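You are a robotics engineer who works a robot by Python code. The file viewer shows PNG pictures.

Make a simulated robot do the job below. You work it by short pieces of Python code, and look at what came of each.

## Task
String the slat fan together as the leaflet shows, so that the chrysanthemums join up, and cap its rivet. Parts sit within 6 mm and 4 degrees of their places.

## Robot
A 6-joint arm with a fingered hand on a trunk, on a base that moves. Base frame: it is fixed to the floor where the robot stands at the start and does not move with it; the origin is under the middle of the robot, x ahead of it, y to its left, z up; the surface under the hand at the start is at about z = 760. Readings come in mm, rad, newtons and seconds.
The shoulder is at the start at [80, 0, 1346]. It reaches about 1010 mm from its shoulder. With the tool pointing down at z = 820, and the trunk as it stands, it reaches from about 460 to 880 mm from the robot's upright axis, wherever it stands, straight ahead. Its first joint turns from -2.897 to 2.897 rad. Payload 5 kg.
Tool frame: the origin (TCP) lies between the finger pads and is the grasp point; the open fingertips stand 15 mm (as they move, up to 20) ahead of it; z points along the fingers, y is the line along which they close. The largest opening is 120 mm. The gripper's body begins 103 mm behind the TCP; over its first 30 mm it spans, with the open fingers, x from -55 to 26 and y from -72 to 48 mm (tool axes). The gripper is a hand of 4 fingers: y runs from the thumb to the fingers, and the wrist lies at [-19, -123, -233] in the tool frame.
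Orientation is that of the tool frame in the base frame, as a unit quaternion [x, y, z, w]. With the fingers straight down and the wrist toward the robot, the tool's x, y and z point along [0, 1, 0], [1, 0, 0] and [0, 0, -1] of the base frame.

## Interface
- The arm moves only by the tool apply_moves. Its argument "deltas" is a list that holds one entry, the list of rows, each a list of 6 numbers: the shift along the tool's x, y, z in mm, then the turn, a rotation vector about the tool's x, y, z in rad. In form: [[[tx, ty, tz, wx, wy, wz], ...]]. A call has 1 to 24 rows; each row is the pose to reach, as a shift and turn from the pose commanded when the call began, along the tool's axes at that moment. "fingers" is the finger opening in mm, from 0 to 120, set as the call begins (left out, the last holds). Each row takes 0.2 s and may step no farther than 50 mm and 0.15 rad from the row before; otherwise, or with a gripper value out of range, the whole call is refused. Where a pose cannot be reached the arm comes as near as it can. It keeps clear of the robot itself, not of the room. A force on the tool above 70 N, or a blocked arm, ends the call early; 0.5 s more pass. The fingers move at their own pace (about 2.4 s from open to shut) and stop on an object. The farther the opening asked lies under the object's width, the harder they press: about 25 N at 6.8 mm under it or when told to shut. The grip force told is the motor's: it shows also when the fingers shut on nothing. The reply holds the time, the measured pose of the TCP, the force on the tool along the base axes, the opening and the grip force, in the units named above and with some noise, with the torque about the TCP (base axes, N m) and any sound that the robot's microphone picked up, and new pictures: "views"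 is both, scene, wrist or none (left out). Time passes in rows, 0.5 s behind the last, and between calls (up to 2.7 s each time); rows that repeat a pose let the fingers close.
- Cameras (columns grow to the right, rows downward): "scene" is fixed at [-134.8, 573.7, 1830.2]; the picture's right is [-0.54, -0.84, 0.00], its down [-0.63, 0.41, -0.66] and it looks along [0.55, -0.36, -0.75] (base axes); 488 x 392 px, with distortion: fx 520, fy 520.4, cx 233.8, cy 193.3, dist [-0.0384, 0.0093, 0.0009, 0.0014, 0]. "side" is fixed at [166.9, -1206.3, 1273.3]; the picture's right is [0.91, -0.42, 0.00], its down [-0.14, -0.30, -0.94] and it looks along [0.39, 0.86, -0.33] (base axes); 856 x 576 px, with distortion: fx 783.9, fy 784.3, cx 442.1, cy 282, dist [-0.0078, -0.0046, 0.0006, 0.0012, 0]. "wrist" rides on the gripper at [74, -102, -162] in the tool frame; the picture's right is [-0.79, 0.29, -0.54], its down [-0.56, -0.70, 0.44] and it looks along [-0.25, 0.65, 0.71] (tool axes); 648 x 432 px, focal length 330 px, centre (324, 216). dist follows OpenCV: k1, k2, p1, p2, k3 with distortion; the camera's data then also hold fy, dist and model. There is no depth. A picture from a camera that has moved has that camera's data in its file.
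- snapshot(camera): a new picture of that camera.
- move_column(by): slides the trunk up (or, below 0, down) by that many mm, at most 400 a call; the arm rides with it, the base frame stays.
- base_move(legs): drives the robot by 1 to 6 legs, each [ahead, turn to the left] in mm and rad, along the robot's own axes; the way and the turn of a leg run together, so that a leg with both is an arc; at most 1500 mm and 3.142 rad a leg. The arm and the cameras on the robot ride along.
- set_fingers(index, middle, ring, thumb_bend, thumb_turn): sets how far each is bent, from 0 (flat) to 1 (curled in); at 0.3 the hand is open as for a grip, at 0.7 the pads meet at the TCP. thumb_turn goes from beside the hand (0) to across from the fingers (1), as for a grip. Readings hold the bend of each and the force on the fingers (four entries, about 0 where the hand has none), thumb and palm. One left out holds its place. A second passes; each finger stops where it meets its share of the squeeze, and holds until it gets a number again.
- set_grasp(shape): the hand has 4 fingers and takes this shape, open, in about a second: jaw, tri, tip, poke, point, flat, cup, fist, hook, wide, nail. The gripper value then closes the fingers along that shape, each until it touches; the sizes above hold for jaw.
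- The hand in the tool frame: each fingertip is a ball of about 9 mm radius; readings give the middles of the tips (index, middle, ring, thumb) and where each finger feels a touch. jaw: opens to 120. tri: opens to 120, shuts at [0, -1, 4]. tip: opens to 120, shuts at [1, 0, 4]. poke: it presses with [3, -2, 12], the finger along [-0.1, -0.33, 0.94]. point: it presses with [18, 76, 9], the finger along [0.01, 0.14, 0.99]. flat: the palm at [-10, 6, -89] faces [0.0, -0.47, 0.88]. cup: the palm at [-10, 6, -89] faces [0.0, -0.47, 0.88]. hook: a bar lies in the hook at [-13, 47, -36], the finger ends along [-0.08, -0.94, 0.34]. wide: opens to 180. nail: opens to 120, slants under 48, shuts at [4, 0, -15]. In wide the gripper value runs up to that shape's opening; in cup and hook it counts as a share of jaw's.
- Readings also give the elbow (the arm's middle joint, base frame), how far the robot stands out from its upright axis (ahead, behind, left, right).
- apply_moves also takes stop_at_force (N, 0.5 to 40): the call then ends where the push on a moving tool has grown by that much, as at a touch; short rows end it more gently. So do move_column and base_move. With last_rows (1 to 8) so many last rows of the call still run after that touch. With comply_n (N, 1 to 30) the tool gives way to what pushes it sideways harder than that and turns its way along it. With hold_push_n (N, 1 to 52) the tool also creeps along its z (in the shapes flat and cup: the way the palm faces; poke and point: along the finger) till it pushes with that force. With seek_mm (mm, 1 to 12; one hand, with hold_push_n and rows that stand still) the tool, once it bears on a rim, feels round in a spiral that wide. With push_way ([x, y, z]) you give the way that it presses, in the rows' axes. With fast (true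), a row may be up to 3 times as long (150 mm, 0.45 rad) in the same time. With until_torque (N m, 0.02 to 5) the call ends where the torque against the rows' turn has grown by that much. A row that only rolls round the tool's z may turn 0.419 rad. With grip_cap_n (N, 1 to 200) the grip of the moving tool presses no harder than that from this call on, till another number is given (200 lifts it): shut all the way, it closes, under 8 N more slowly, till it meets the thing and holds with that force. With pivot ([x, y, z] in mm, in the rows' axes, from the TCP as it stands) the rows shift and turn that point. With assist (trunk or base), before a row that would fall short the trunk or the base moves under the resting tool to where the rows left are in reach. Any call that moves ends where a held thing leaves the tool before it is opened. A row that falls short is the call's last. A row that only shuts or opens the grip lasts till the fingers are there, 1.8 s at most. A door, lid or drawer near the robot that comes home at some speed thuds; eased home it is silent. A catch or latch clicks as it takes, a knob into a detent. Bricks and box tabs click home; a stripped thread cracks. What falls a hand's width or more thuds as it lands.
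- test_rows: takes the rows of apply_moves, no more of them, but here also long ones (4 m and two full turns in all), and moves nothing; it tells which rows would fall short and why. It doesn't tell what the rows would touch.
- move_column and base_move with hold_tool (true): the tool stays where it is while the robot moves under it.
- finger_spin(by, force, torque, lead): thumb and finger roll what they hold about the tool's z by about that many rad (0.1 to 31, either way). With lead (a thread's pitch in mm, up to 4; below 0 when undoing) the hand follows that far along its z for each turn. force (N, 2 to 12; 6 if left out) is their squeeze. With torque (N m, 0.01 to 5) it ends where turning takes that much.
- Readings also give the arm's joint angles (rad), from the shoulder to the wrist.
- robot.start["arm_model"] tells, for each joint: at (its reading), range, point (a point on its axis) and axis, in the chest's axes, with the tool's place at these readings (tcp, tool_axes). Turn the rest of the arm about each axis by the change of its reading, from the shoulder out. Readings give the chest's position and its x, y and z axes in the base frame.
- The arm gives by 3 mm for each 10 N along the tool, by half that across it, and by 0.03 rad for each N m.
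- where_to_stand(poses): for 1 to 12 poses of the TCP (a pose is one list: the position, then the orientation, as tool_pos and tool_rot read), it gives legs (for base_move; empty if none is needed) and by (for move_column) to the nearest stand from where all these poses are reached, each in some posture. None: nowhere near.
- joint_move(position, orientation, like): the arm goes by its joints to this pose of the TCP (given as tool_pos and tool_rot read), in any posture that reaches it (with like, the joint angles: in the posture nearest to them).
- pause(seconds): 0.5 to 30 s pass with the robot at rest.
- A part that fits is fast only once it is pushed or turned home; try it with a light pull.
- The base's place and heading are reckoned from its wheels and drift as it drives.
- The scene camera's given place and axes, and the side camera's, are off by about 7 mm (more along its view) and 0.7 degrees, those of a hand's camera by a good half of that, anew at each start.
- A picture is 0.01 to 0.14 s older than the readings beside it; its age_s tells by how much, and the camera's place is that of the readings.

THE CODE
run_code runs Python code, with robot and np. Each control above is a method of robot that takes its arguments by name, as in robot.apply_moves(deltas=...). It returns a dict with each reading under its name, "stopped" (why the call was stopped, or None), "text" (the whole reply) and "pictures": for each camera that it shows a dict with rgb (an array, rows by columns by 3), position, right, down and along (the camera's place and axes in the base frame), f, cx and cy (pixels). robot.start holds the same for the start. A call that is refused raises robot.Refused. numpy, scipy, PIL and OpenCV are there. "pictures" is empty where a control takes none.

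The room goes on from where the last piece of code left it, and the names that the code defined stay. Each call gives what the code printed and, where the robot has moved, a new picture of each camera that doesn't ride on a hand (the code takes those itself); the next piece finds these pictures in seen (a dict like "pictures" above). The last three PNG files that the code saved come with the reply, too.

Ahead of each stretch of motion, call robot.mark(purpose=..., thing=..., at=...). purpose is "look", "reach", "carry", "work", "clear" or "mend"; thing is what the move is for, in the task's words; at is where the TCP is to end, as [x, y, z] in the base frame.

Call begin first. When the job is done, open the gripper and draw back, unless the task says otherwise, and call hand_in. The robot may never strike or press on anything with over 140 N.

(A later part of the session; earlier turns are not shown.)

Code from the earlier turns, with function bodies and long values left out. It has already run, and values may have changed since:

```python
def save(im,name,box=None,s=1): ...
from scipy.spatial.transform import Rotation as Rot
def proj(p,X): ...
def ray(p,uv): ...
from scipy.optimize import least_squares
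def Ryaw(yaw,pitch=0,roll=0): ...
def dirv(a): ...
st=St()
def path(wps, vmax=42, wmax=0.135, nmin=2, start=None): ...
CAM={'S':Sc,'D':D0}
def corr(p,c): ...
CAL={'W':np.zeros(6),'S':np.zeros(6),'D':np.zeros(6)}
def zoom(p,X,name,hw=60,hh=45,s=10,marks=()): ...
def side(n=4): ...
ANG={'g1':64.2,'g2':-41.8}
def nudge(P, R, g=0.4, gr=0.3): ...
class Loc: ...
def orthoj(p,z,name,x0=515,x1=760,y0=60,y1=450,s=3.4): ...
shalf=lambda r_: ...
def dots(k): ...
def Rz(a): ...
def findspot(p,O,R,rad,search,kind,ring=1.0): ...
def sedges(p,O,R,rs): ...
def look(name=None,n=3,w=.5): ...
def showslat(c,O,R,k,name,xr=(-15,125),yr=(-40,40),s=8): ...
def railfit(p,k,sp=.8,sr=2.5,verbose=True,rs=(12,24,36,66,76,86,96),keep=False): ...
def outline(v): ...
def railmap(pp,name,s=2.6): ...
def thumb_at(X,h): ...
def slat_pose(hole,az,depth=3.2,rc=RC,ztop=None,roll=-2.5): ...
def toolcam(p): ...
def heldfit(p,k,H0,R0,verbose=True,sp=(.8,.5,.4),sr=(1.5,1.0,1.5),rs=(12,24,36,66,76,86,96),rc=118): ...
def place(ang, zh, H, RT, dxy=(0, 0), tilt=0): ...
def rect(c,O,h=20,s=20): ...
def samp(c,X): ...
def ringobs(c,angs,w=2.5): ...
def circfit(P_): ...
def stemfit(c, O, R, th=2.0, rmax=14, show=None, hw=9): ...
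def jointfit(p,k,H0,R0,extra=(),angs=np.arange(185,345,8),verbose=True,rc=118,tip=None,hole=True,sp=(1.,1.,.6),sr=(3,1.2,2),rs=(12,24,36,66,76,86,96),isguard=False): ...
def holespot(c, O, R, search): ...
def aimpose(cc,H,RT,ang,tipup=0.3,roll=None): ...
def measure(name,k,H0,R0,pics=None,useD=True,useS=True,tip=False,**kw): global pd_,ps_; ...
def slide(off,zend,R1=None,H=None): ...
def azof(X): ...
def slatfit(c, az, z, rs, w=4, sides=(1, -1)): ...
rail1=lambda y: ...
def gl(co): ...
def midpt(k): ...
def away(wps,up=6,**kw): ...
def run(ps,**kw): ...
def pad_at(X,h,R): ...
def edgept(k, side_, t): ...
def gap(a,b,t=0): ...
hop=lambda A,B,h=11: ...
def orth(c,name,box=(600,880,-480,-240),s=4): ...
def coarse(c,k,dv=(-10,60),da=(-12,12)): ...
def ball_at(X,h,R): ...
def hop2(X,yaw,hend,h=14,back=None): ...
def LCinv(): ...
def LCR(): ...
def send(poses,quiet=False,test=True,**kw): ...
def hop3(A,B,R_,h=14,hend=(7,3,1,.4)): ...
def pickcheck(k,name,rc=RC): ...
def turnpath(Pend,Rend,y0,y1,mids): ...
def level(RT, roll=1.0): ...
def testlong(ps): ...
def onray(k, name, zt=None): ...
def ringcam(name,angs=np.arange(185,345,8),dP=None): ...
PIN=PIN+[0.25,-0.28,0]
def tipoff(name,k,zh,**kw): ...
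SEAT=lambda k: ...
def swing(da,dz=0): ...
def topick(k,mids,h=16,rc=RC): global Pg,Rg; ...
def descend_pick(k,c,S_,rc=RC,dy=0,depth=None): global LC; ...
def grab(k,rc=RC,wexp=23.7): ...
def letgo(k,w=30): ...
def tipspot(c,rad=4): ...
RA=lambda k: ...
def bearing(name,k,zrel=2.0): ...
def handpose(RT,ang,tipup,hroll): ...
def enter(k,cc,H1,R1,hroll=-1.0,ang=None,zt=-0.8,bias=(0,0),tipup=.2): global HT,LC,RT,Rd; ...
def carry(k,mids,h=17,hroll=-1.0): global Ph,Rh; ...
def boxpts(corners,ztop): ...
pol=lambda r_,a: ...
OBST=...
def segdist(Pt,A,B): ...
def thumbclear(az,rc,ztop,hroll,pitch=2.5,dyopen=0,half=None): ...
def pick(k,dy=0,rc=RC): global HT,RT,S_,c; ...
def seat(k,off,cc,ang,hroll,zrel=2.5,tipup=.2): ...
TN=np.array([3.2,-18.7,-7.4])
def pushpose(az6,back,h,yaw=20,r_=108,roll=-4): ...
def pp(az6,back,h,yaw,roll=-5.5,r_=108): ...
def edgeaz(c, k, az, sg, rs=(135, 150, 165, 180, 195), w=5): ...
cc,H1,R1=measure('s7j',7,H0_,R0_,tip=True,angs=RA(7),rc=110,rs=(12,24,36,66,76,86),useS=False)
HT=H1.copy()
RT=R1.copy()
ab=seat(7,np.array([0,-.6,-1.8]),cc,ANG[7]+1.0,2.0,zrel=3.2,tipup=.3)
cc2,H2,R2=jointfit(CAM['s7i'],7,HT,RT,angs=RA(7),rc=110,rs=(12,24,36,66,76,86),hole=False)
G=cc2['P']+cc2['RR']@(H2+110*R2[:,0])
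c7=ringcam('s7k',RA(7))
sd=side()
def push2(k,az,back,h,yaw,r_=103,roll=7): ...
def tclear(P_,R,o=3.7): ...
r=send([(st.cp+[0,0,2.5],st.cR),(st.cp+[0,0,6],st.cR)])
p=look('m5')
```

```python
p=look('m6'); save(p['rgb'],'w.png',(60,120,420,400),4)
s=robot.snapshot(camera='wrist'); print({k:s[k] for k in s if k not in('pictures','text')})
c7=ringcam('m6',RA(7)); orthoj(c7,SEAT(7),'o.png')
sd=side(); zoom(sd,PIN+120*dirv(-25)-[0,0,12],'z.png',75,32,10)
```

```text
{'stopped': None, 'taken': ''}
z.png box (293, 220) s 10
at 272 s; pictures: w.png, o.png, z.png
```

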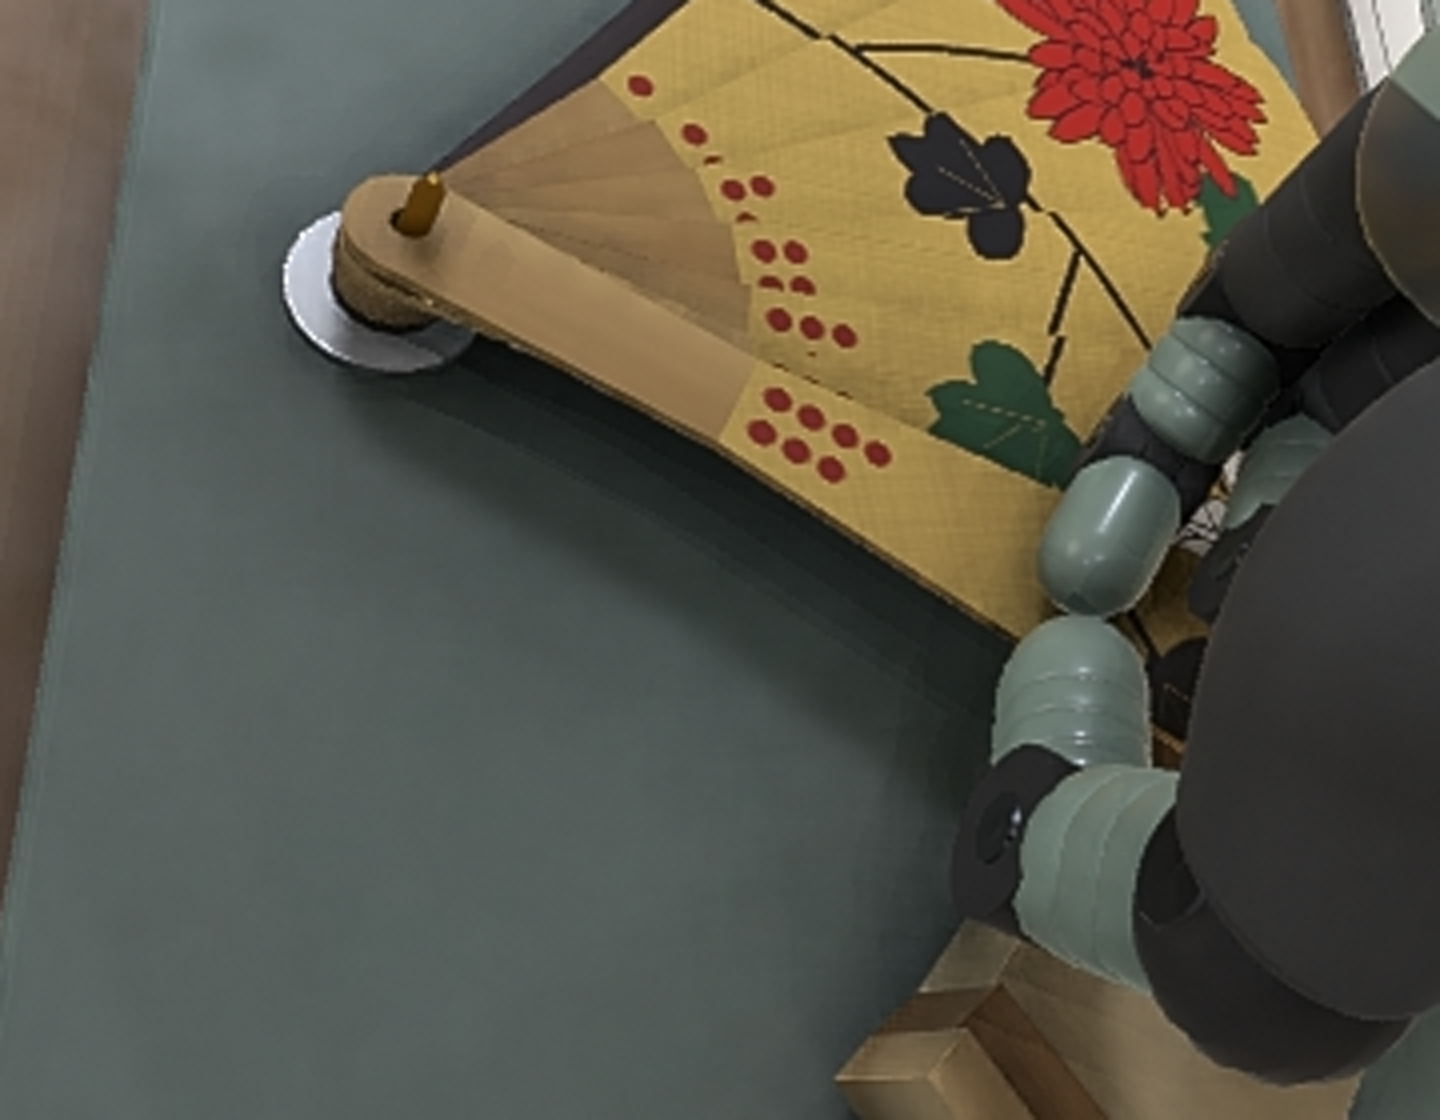

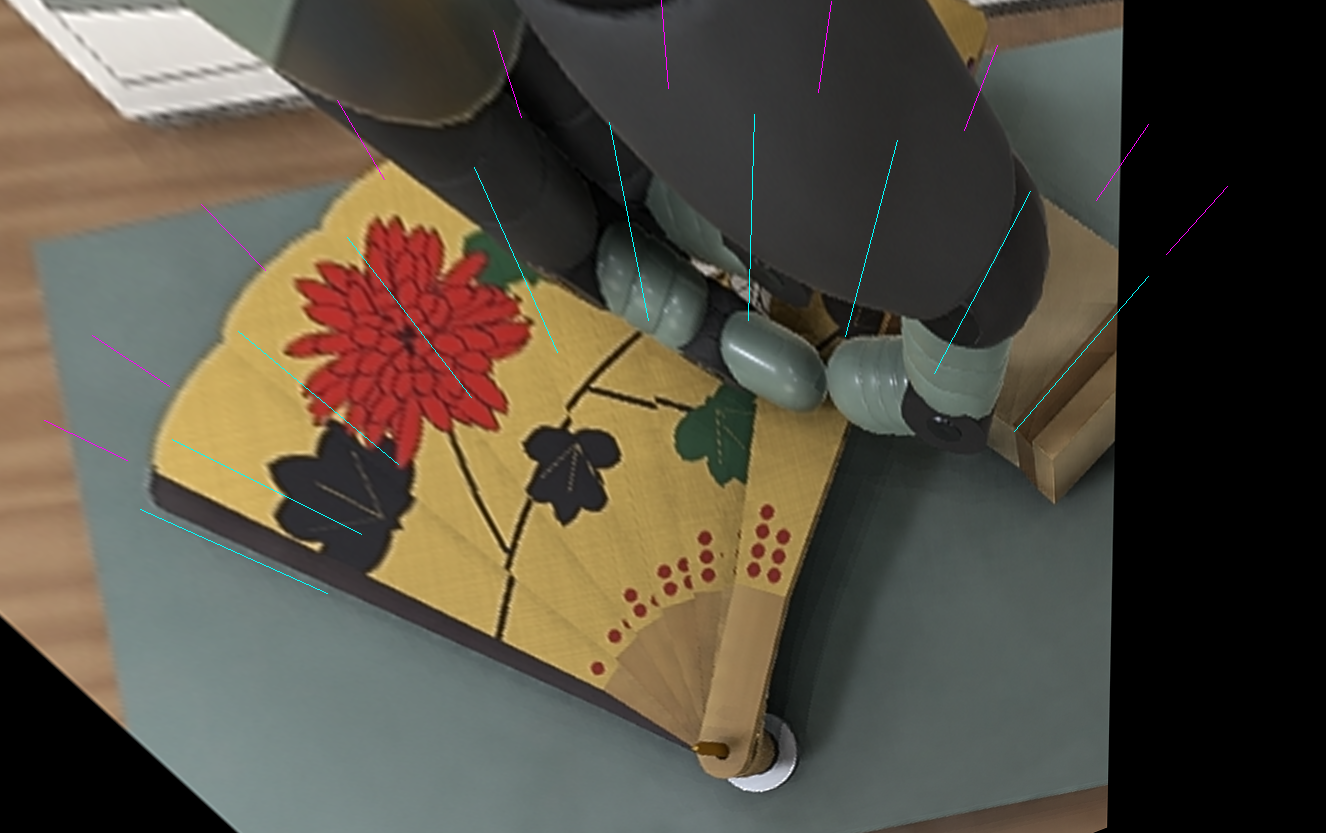

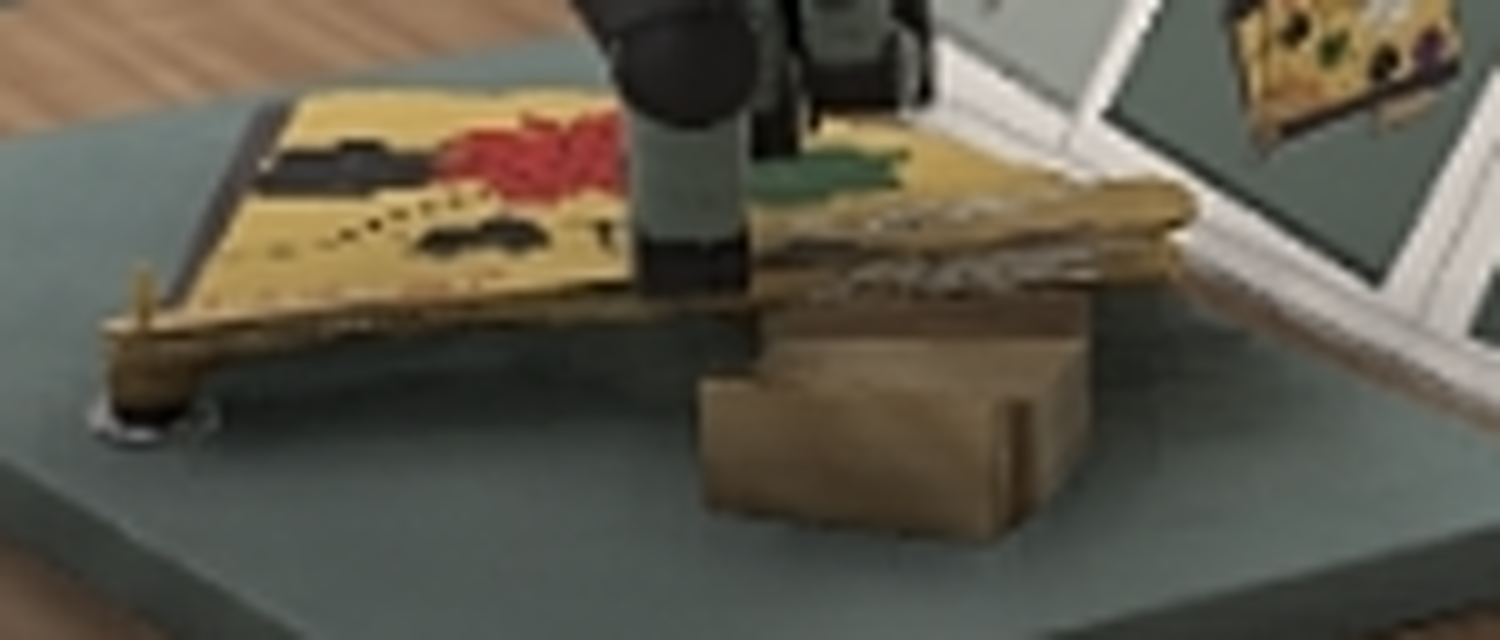

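```python
def onpinfit(c,k,az0,pit0=0,rol0=0,zh=None,rs=(12,24,36,66,76,86),search=4):
    x=np.array([az0,pit0,rol0,0,0,0.]); zh=SEAT(k) if zh is None else zh
    def fr(x): return np.r_[PIN[:2],zh]+x[3:6],Rz(x[0])@Rot.from_euler('YX',[-x[1],x[2]],degrees=True).as_matrix()
    for it in range(4):
        O,R=fr(x); obs=[]
        for d in dots(k):
            f=findspot(c,O+R@d,R,2.0,2.2 if it else search,'red',1.0)
            if f: obs.append((d,f[0]))
        E=[e for e in sedges(c,O,R,rs) if e[1]<0] if it>0 else []
        def f(x):
            O,R=fr(x); res=[x[3:6]/[.5,.5,.6],[(x[1]-pit0)/2,(x[2]-rol0)/6]]
            for d,uv in obs: res.append((proj(c,O+R@d)-uv)/.15)
            for r_,sg,uv in E:
                v=ray(c,uv); q=R.T@(c['position']+((O-c['position'])@R[:,2])/(v@R[:,2])*v-O); res.append([(q[1]-sg*shalf(q[0]))/.4])
            return np.concatenate(res)
        s=least_squares(f,x,loss='soft_l1',f_scale=2); x=s.x
    print('onpin az,pitch,roll,dxyz',x.round(2),'sd',np.sqrt(np.diag(np.linalg.inv(s.jac.T@s.jac)))[:3].round(2),'cost %.1f'%s.cost,len(obs),len(E)); return fr(x),x
(O_,R_),x=onpinfit(ringcam('s7k',RA(7)),7,-19.3,search=2.2)
c7=ringcam('m6',RA(7)); (O_,R_),x=onpinfit(c7,7,-14.8,3,-5,search=2.4)
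for sg in (1,-1): print('edge in tool',(c7['RR'].T@(O_+R_@[108,sg*shalf(108),0]-c7['P'])).round(1),'base z',(O_+R_@[108,sg*shalf(108),0])[2].round(1))
print(c7['P']-st.cp)
sd=side(); zoom(sd,PIN+120*dirv(-25)-[0,0,12],'z.png',75,32,10,marks=[O_+R_@[r_,sg*shalf(r_),0] for r_ in (40,80,140,170,200) for sg in (1,-1)])
```

```text
onpin az,pitch,roll,dxyz [-20.22   1.67  -1.68   0.09   0.06   0.29] sd [0.35 0.58 1.04] cost 8.1 7 4
onpin az,pitch,roll,dxyz [-16.1    4.96  -5.24  -0.34   0.46   0.35] sd [0.35 0.59 1.03] cost 3.6 7 1
edge in tool [ 2.4 21.7 -9.8] base z 808.9
edge in tool [  0.3  -8.  -11.3] base z 811.6
[0.0792944  0.23211604 0.57812954]
z.png box (293, 220) s 10
at 272 s; pictures: z.png
```

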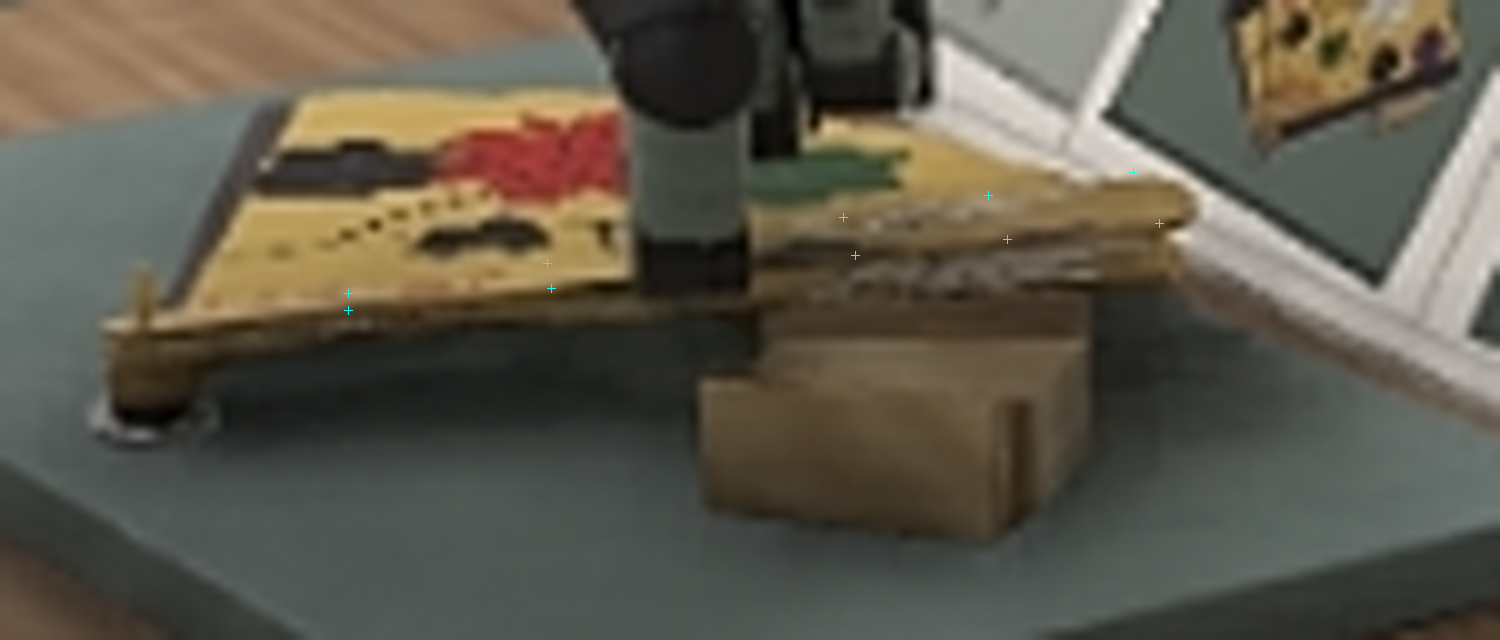

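```python
nudge(c7['P'],c7['RR'],.6,.4)
def sw2(da,dz,droll=0,dyaw=0):
    P_,R=swing(da,dz); g=np.array([2,-6,-9.]); R2=Rz(dyaw)@R@Rot.from_euler('x',droll,degrees=True).as_matrix(); return P_+R@g-R2@g,R2
for da,dz,dr,dy in ((-2.5,-4.5,0,0),(-3.2,-4.5,0,0),(-3.2,-3,0,0),(-3.2,-4.5,0,-8),(-3.2,-5.5,0,-8)):
    q=sw2(da,dz,dr,dy); print(da,dz,dr,dy,q[0].round(1),[ (w,tclear(*q,o=(w-22.5)/2)['stop']) for w in (0,14,20,30)])
```

```text
-2.5 -4.5 0 0 [640.5 195.5 795.4] [(0, 8.5), (14, 4.2), (20, 3.0), (30, 1.9)]
-3.2 -4.5 0 0 [640.  194.3 795.4] [(0, 7.8), (14, 3.9), (20, 3.0), (30, 1.9)]
-3.2 -3 0 0 [640.  194.3 796.9] [(0, 8.6), (14, 4.9), (20, 4.1), (30, 3.1)]
-3.2 -4.5 0 -8 [640.6 193.7 795.4] [(0, 10.5), (14, 7.9), (20, 7.4), (30, 6.5)]
-3.2 -5.5 0 -8 [640.6 193.7 794.4] [(0, 10.1), (14, 7.4), (20, 6.9), (30, 6.0)]
at 272 s; pictures: none, as the robot has not moved
```

```python
r=send([swing(-.7,-.3),swing(-2.0,-1.6),swing(-3.0,-3.2),swing(-3.3,-3.8)])
p=look('m7'); save(p['rgb'],'w.png',(60,120,420,400),4); print(r['fingertips'])
c7=ringcam('m7',RA(7)); (O_,R_),x=onpinfit(c7,7,-19.3,3,-5,search=2.4)
for sg in (1,-1): print('edge in tool',(c7['RR'].T@(O_+R_@[108,sg*shalf(108),0]-c7['P'])).round(1),'base z',(O_+R_@[108,sg*shalf(108),0])[2].round(1))
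sd=side(); zoom(sd,PIN+120*dirv(-25)-[0,0,12],'z.png',75,32,10,marks=[O_+R_@[r_,sg*shalf(r_),0] for r_ in (40,80,140,170,200) for sg in (1,-1)])
```

```text
t 273.5 pos [640.0, 193.9, 796.9] yaw 156.97 z-axis [ 0.0206 -0.0491 -0.9986] F [0.1, 0.2, -0.9] w 0.0 gf 7.9 ff [0.1, 0.0, 0.0, 0.0, 0.1, 0.1] stop stopped in row 4: the held thing left the tool; the commanded pose is now the measured one chestz 1404.6 q [-0.667, 0.084, 0.0, 1.696, 0.304, -1.25, -0.602]
    joints allow a turn about the tool's z of: [2.443, -2.618]
    stopped in row 4: the held thing left the tool; the commanded pose is now the measured one
[[6.9, 3.4, -14.2], [-11.0, -2.5, -66.8], [-32.2, -5.8, -76.2], [2.7, -7.0, -16.6]]
onpin az,pitch,roll,dxyz [-15.72   2.3  -11.35  -0.28  -1.2   -1.04] sd [1.17 1.13 7.06] cost 11.0 3 0
edge in tool [ 2.8 27.  -5.1] base z 801.0
edge in tool [-0.9 -2.3 -9.7] base z 806.8
z.png box (293, 220) s 10
at 277 s; pictures: scene, side, w.png, z.png
```

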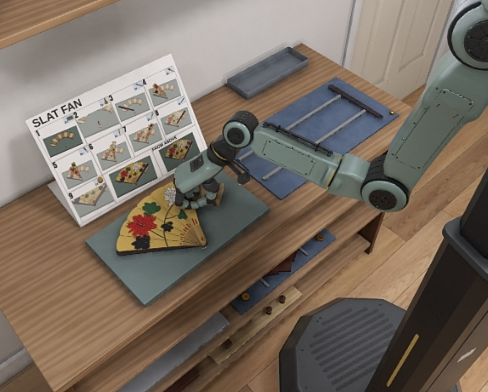

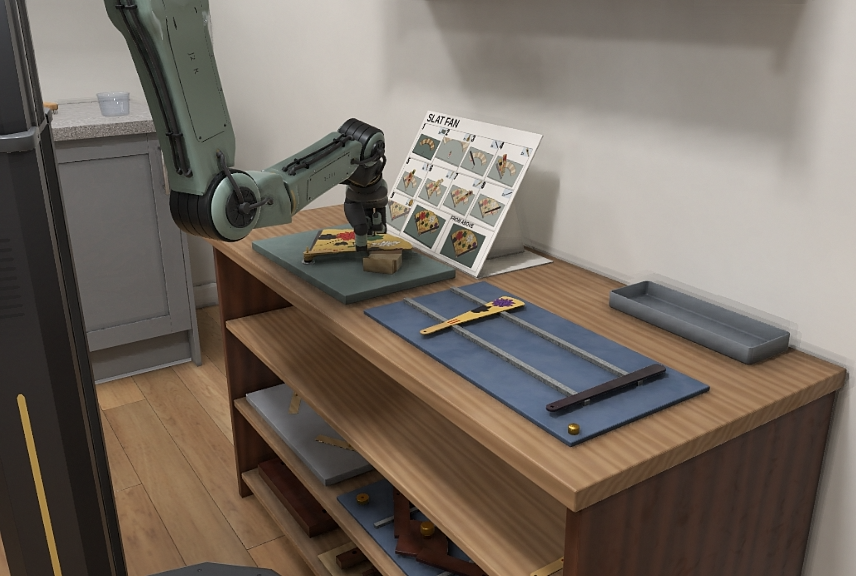

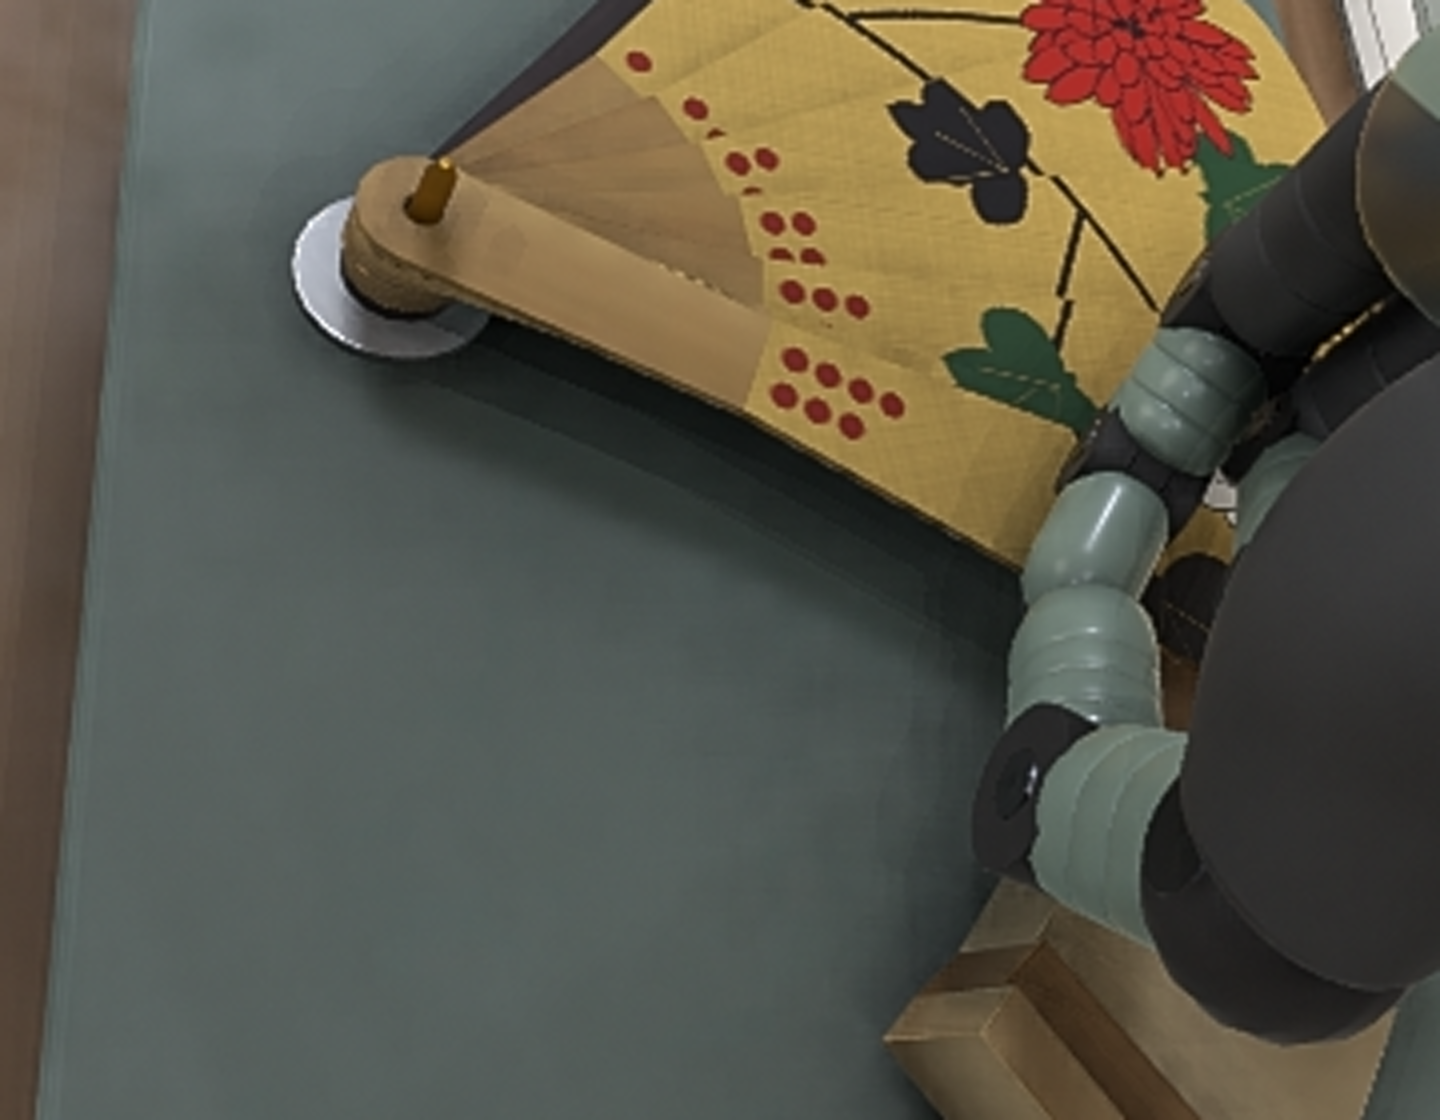

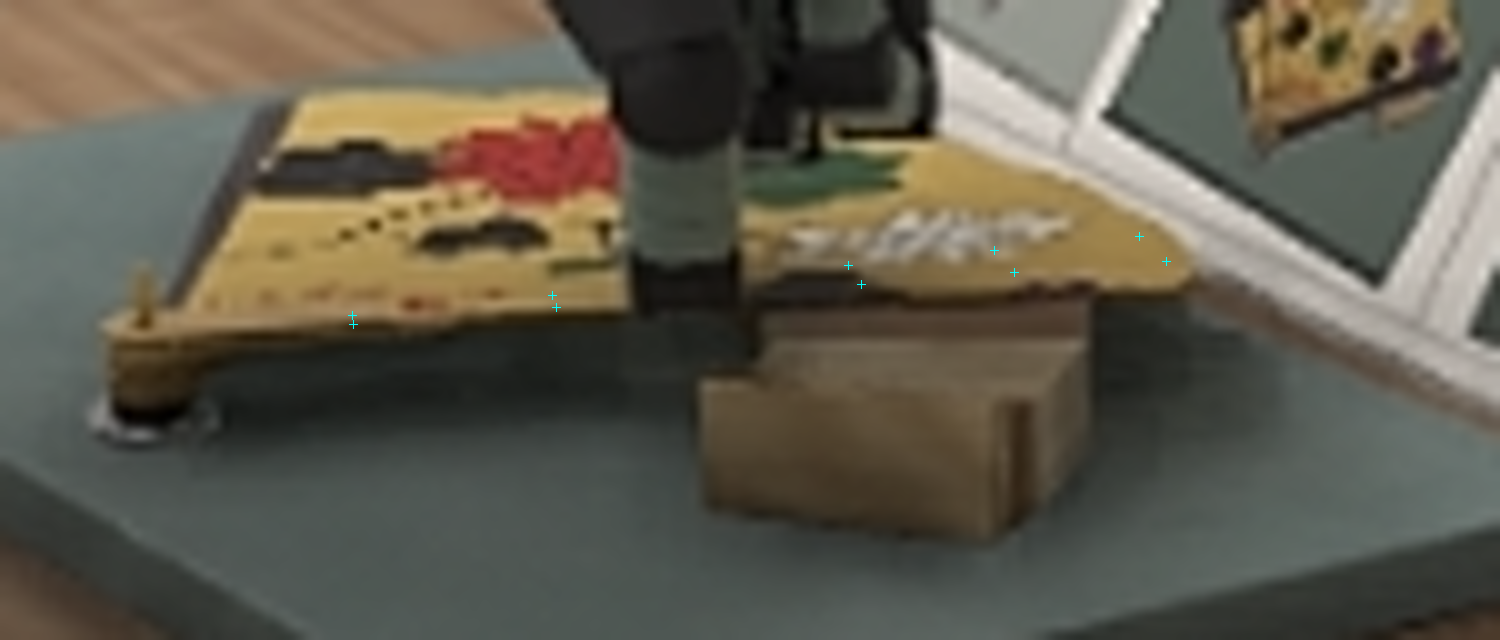

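```python
p=look('m8'); c7=ringcam('m8',RA(7))
for a0 in (-13,-12): (O_,R_),x=onpinfit(c7,7,a0,0,0,search=2.4)
for sg in (1,-1): print('edge in tool',(c7['RR'].T@(O_+R_@[108,sg*shalf(108),0]-c7['P'])).round(1),'base z',(O_+R_@[108,sg*shalf(108),0])[2].round(1))
print(slatfit(c7,x[0],SEAT(7),(20,35,50,65,80,92),sides=(-1,)), c7['P']-st.cp)
orthoj(c7,SEAT(7),'o.png')
sd=side(); zoom(sd,PIN+120*dirv(-25)-[0,0,12],'z.png',75,32,10,marks=[O_+R_@[r_,sg*shalf(r_),0] for r_ in (40,80,140,170,200) for sg in (1,-1)])
```

```text
onpin az,pitch,roll,dxyz [-11.23   0.36   0.29   0.02   0.41   0.47] sd [0.35 0.55 1.11] cost 3.2 7 2
onpin az,pitch,roll,dxyz [-11.23   0.37   0.28   0.02   0.41   0.47] sd [0.35 0.55 1.11] cost 3.2 7 2
edge in tool [ 5.7 36.9 -6.4] base z 801.8
edge in tool [-0.4  7.7 -4.9] base z 801.7
{-1: [0.5, 0.4, 0.5, 0.5, 0.6, 0.6]} [-0.17034549  0.45930185  0.1349159 ]
z.png box (293, 220) s 10
at 281 s; pictures: o.png, z.png
```

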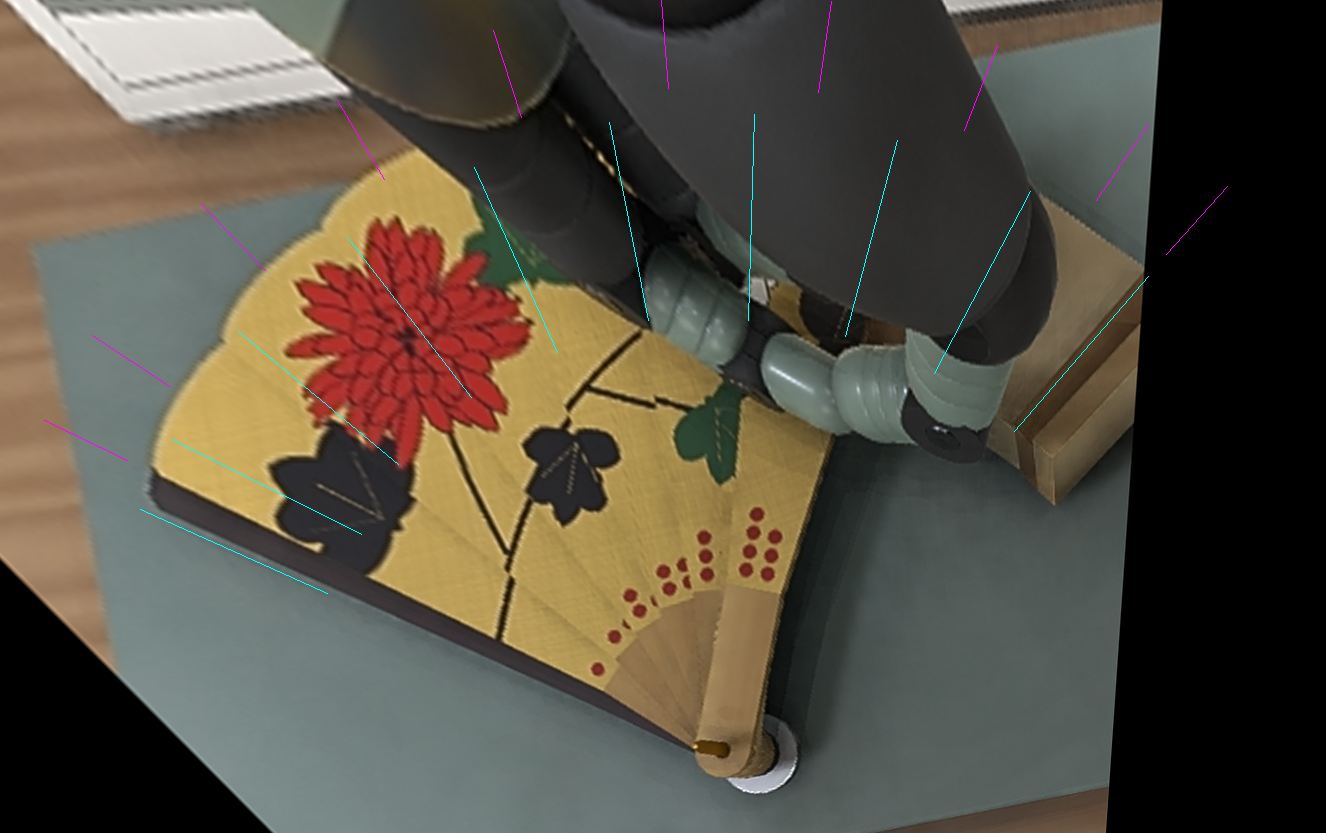

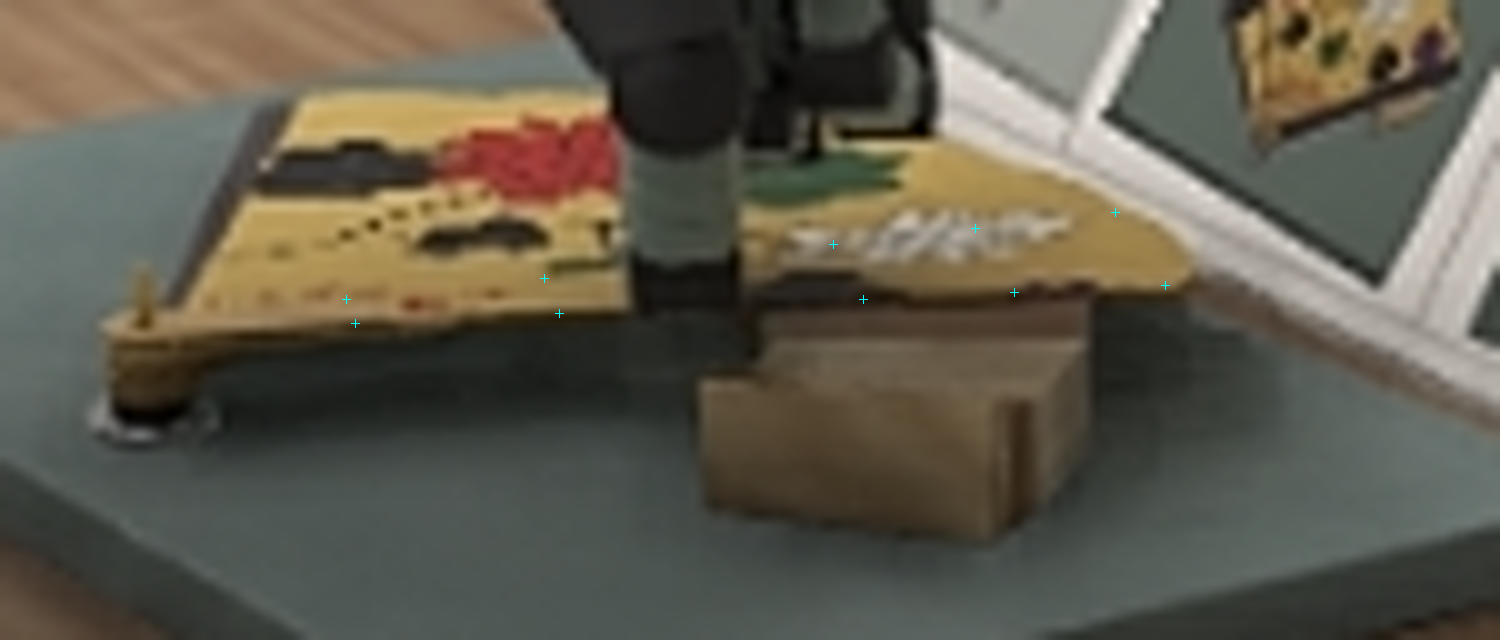

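```python
nudge(c7['P'],c7['RR'],.6,.4); LC=Loc(c7['P'],c7['RR'])
A7=-11.0
Q=lambda az,back,h: LC(*push2(7,az,back,h,166+(az-A7)*.7,105,6))
print(tclear(*Q(-20.8,0,.6)))
robot.mark(purpose='mend',thing='slat 7',at=Q(-20.8,0,.6)[0].tolist())
r=send([(st.cp+[0,0,3],st.cR),(st.cp+[0,0,8],st.cR)],quiet=True)
ps=path([Q(A7,2.8,8)],vmax=9,wmax=.06); print(len(ps))
r=send(ps,fingers=30)
p=look('m9'); c7=ringcam('m9',RA(7)); (O_,R_),x=onpinfit(c7,7,A7,0,0,search=2.4); print(r['fingertips'],c7['P']-st.cp)
N=c7['P']+c7['RR']@(TN*[1,-1,1]); N0=N.copy(); N0[2]=SEAT(6)
zoom(c7,N,'z.png',60,50,12,marks=[N,N0]+[O_+R_@[r_,shalf(r_),0] for r_ in (60,70,80,90,100,110,120)])
```

```text
{'stop': 4.5, 's9': 9.7, 's8': 12.1}
5
t 284.0 pos [640.5, 215.1, 801.4] yaw 165.86 z-axis [-0.0207 -0.1021 -0.9946] F [-0.3, -0.3, 0.5] w 29.7 gf 0.0 ff [0.1, 0.1, 0.0, 0.0, 0.0, 0.0] stop None chestz 1404.6 q [-0.688, 0.188, 0.0, 1.593, 0.347, -1.365, -0.71]
    joints allow a turn about the tool's z of: [3.142, -1.745]
onpin az,pitch,roll,dxyz [-11.27   0.72   0.7    0.11   0.45   0.47] sd [0.34 0.65 1.37] cost 3.7 7 3
[[3.7, 23.9, -14.8], [-10.9, -3.8, -56.3], [-32.5, -8.6, -65.1], [3.0, -25.2, -17.0]] [0.20502906 0.6083741  0.75080793]
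z.png box (273, 202) s 12
at 284 s; pictures: scene, side, z.png
```

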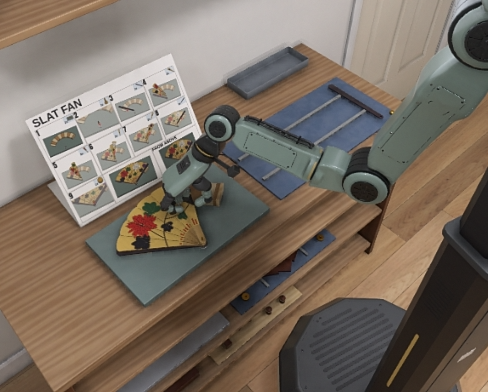

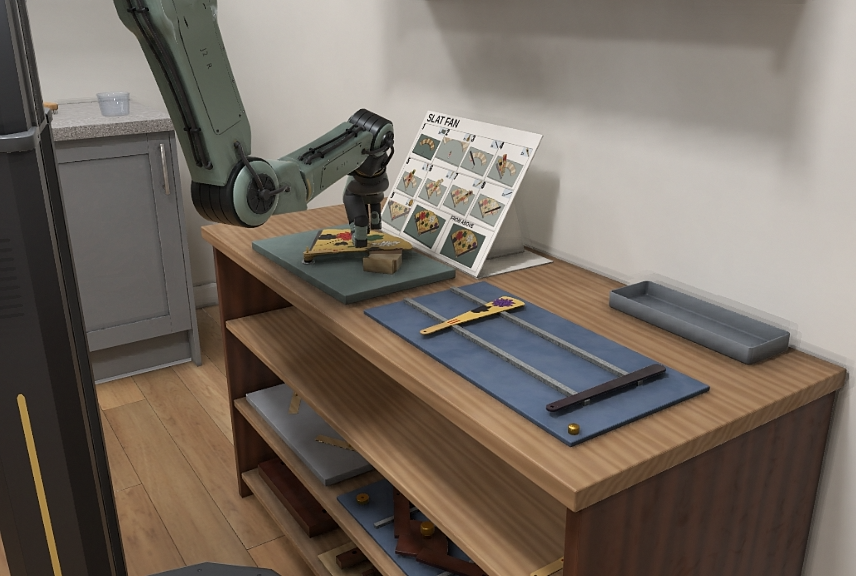

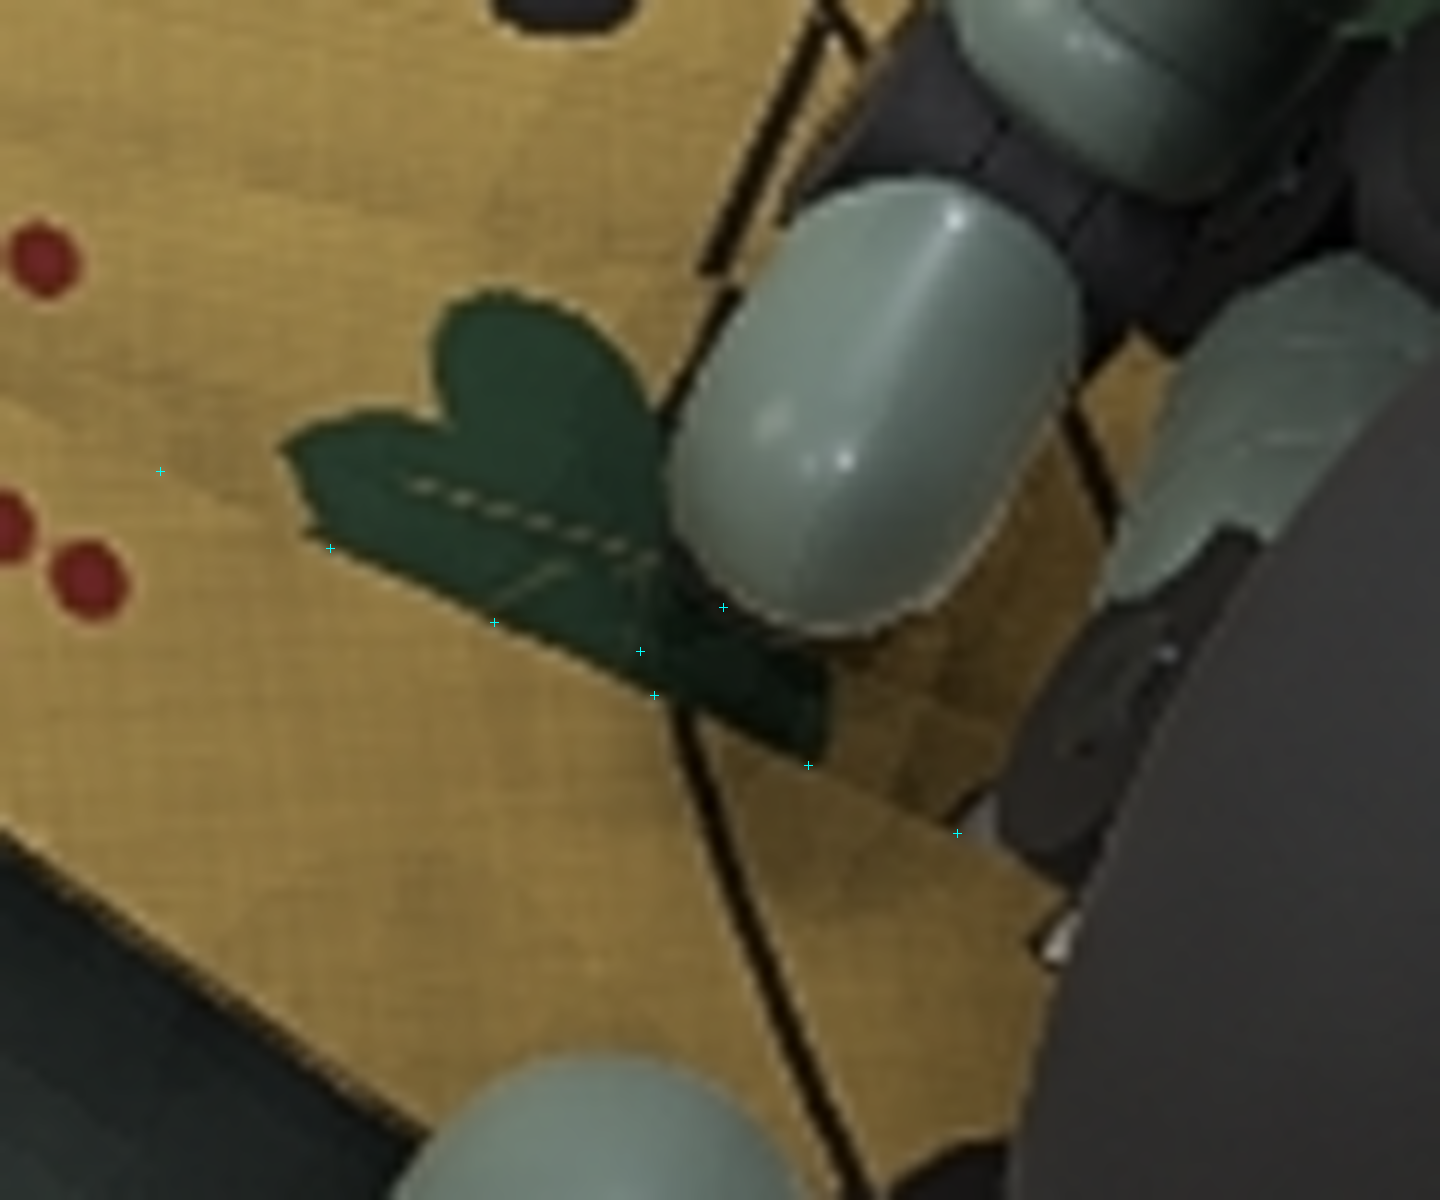

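```python
r=send([Q(A7,3.0,5.5),Q(A7,3.2,2.6),Q(A7,3.2,1.1),Q(A7,3.2,.4)])
p=look('m10'); c7=ringcam('m10',RA(7)); (O_,R_),x=onpinfit(c7,7,A7,0,0,search=2.4); print(r['fingertips'],c7['P']-st.cp)
N=c7['P']+c7['RR']@(TN*[1,-1,1]); N0=N.copy(); N0[2]=SEAT(6); print(N)
zoom(c7,N,'z.png',60,50,12,marks=[N,N0]+[O_+R_@[r_,shalf(r_),0] for r_ in (60,70,80,90,100,110,120)])
```

```text
t 284.8 pos [641.2, 215.7, 795.0] yaw 165.86 z-axis [-0.0227 -0.1018 -0.9945] F [0.7, 1.3, 2.1] w 29.6 gf 0.1 ff [0.1, 0.0, 0.1, 0.0, 0.0, 0.1] stop None chestz 1404.6 q [-0.688, 0.188, 0.0, 1.574, 0.349, -1.344, -0.716]
    joints allow a turn about the tool's z of: [2.967, -1.745]
onpin az,pitch,roll,dxyz [-11.43   0.29  -0.03  -0.4    0.27   0.13] sd [0.32 0.6  1.26] cost 4.6 7 4
[[3.7, 23.9, -14.8], [-10.9, -3.8, -56.3], [-32.5, -8.6, -65.1], [3.0, -25.2, -17.0]] [0.54631998 0.71482444 0.58289772]
[642.19978708 235.96315875 799.54886481]
z.png box (273, 202) s 12
at 285 s; pictures: scene, side, z.png
```

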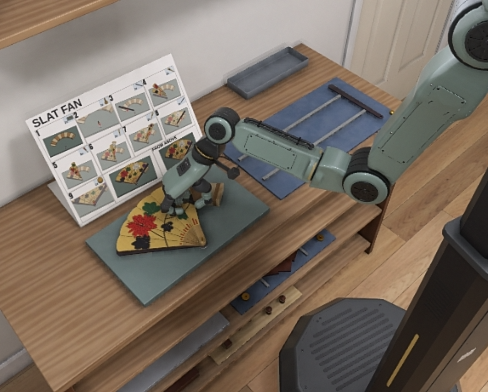

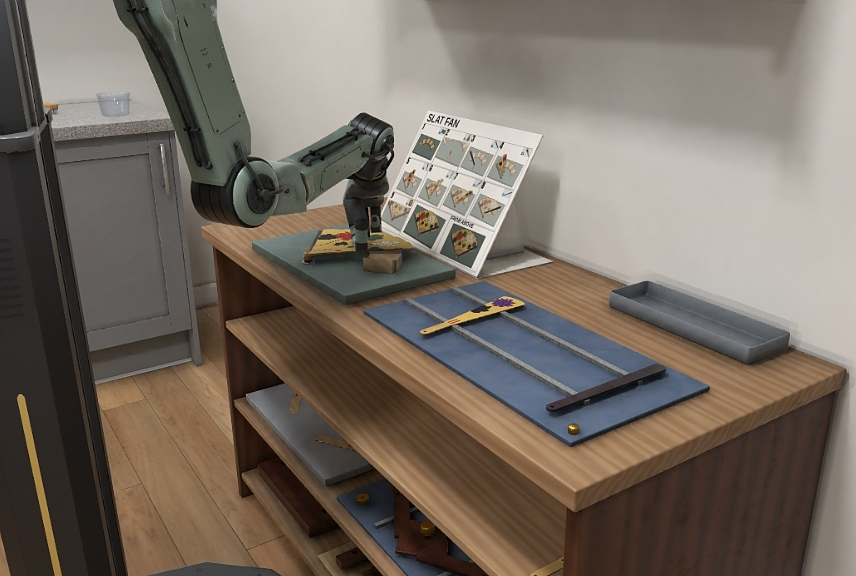

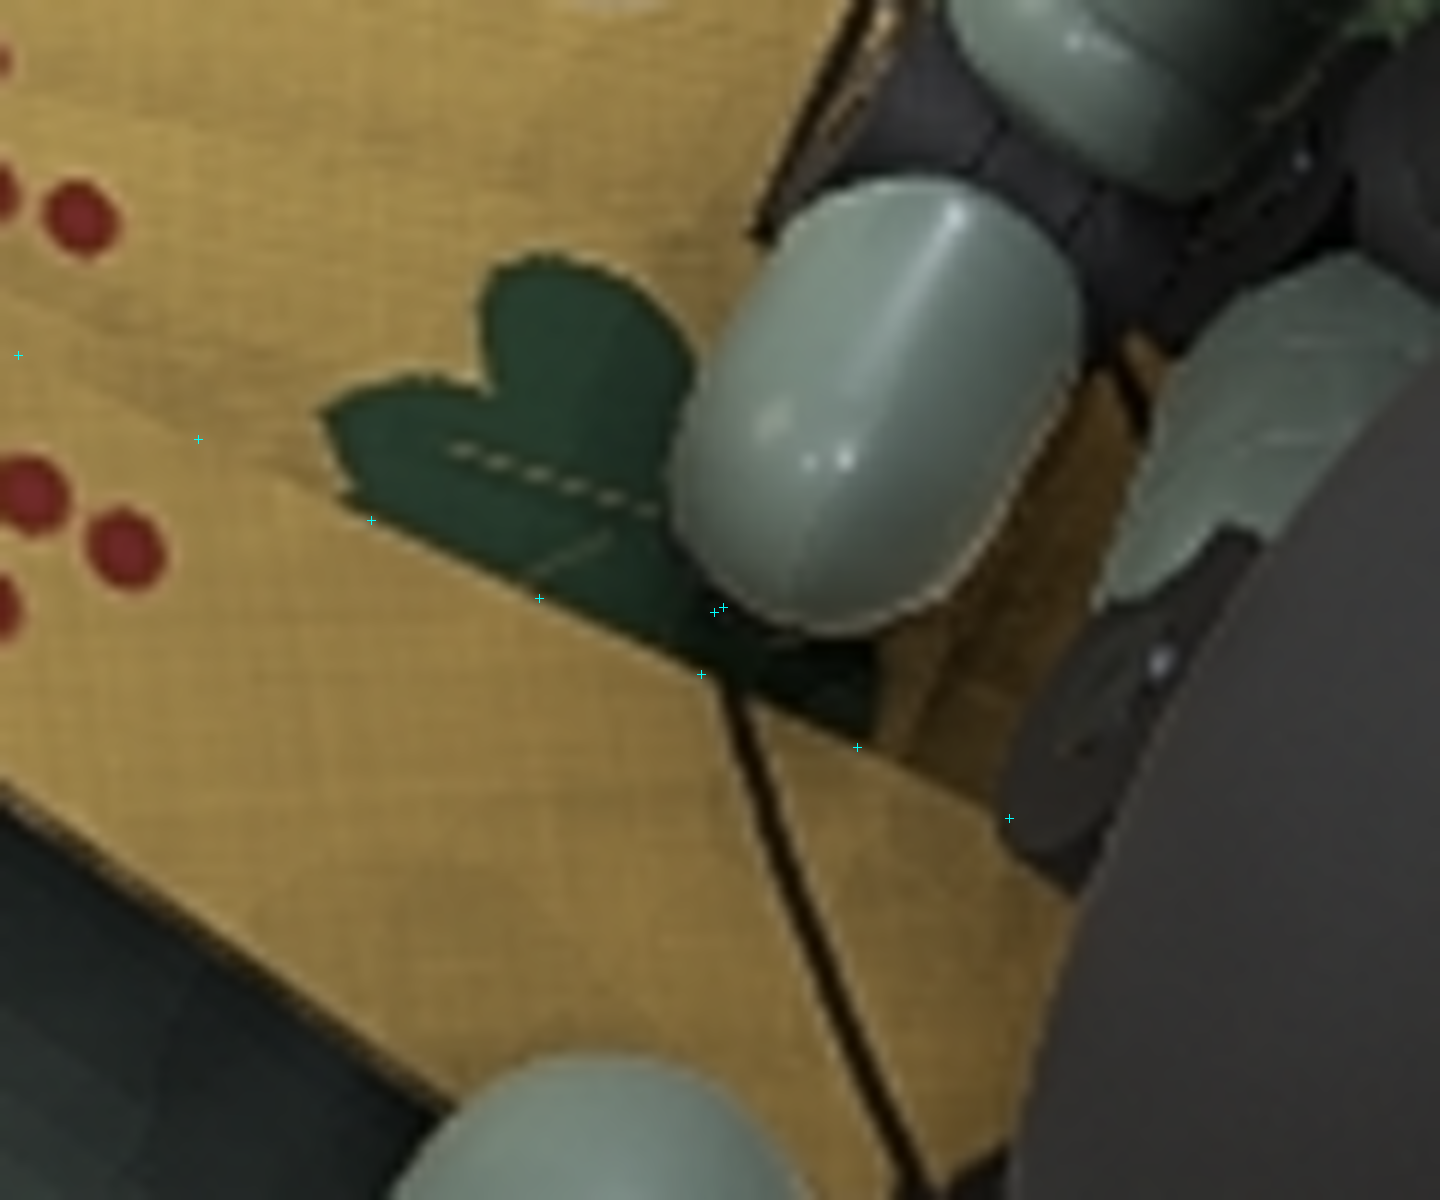

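```python
ps=[Q(A7,2.2,-.2),Q(A7,.6,-.3)]+[Q(a,0,-.3) for a in (-12.2,-13.9,-15.7,-17.4,-19.0,-20.1,-20.6)]
r=send(ps)
p=look('m11'); c7=ringcam('m11',RA(7)); (O_,R_),x=onpinfit(c7,7,-20.4,0,0,search=2.4); print(r['fingertips'],c7['P']-st.cp)
print(slatfit(c7,x[0],SEAT(7),(20,35,50,65,80,92),sides=(-1,)))
save(p['rgb'],'w.png',(60,120,420,400),4); orthoj(c7,SEAT(7),'o.png')
```

```text
t 290.4 pos [636.1, 196.2, 795.0] yaw 159.21 z-axis [-0.042  -0.0959 -0.9945] F [0.8, 0.4, 3.3] w 30.3 gf 0.0 ff [1.1, 0.0, 0.0, 0.1, 0.0, 0.1] stop None chestz 1404.6 q [-0.674, 0.133, 0.0, 1.648, 0.309, -1.337, -0.609]
    touch: [[7.1, 23.9, -7.4], -, -, -]
    joints allow a turn about the tool's z of: [2.443, -2.094]
onpin az,pitch,roll,dxyz [-2.078e+01  7.500e-01  1.430e+00 -2.000e-02 -3.200e-01 -4.000e-02] sd [0.34 0.63 1.28] cost 4.8 7 5
[[3.7, 23.9, -14.8], [-10.9, -3.8, -56.3], [-32.5, -8.6, -65.1], [3.0, -25.2, -17.0]] [-0.5066348   0.75240146  1.86352381]
{-1: [-0.7, -0.4, -0.4, -0.3, -0.2, -0.7]}
at 291 s; pictures: scene, side, w.png, o.png
```

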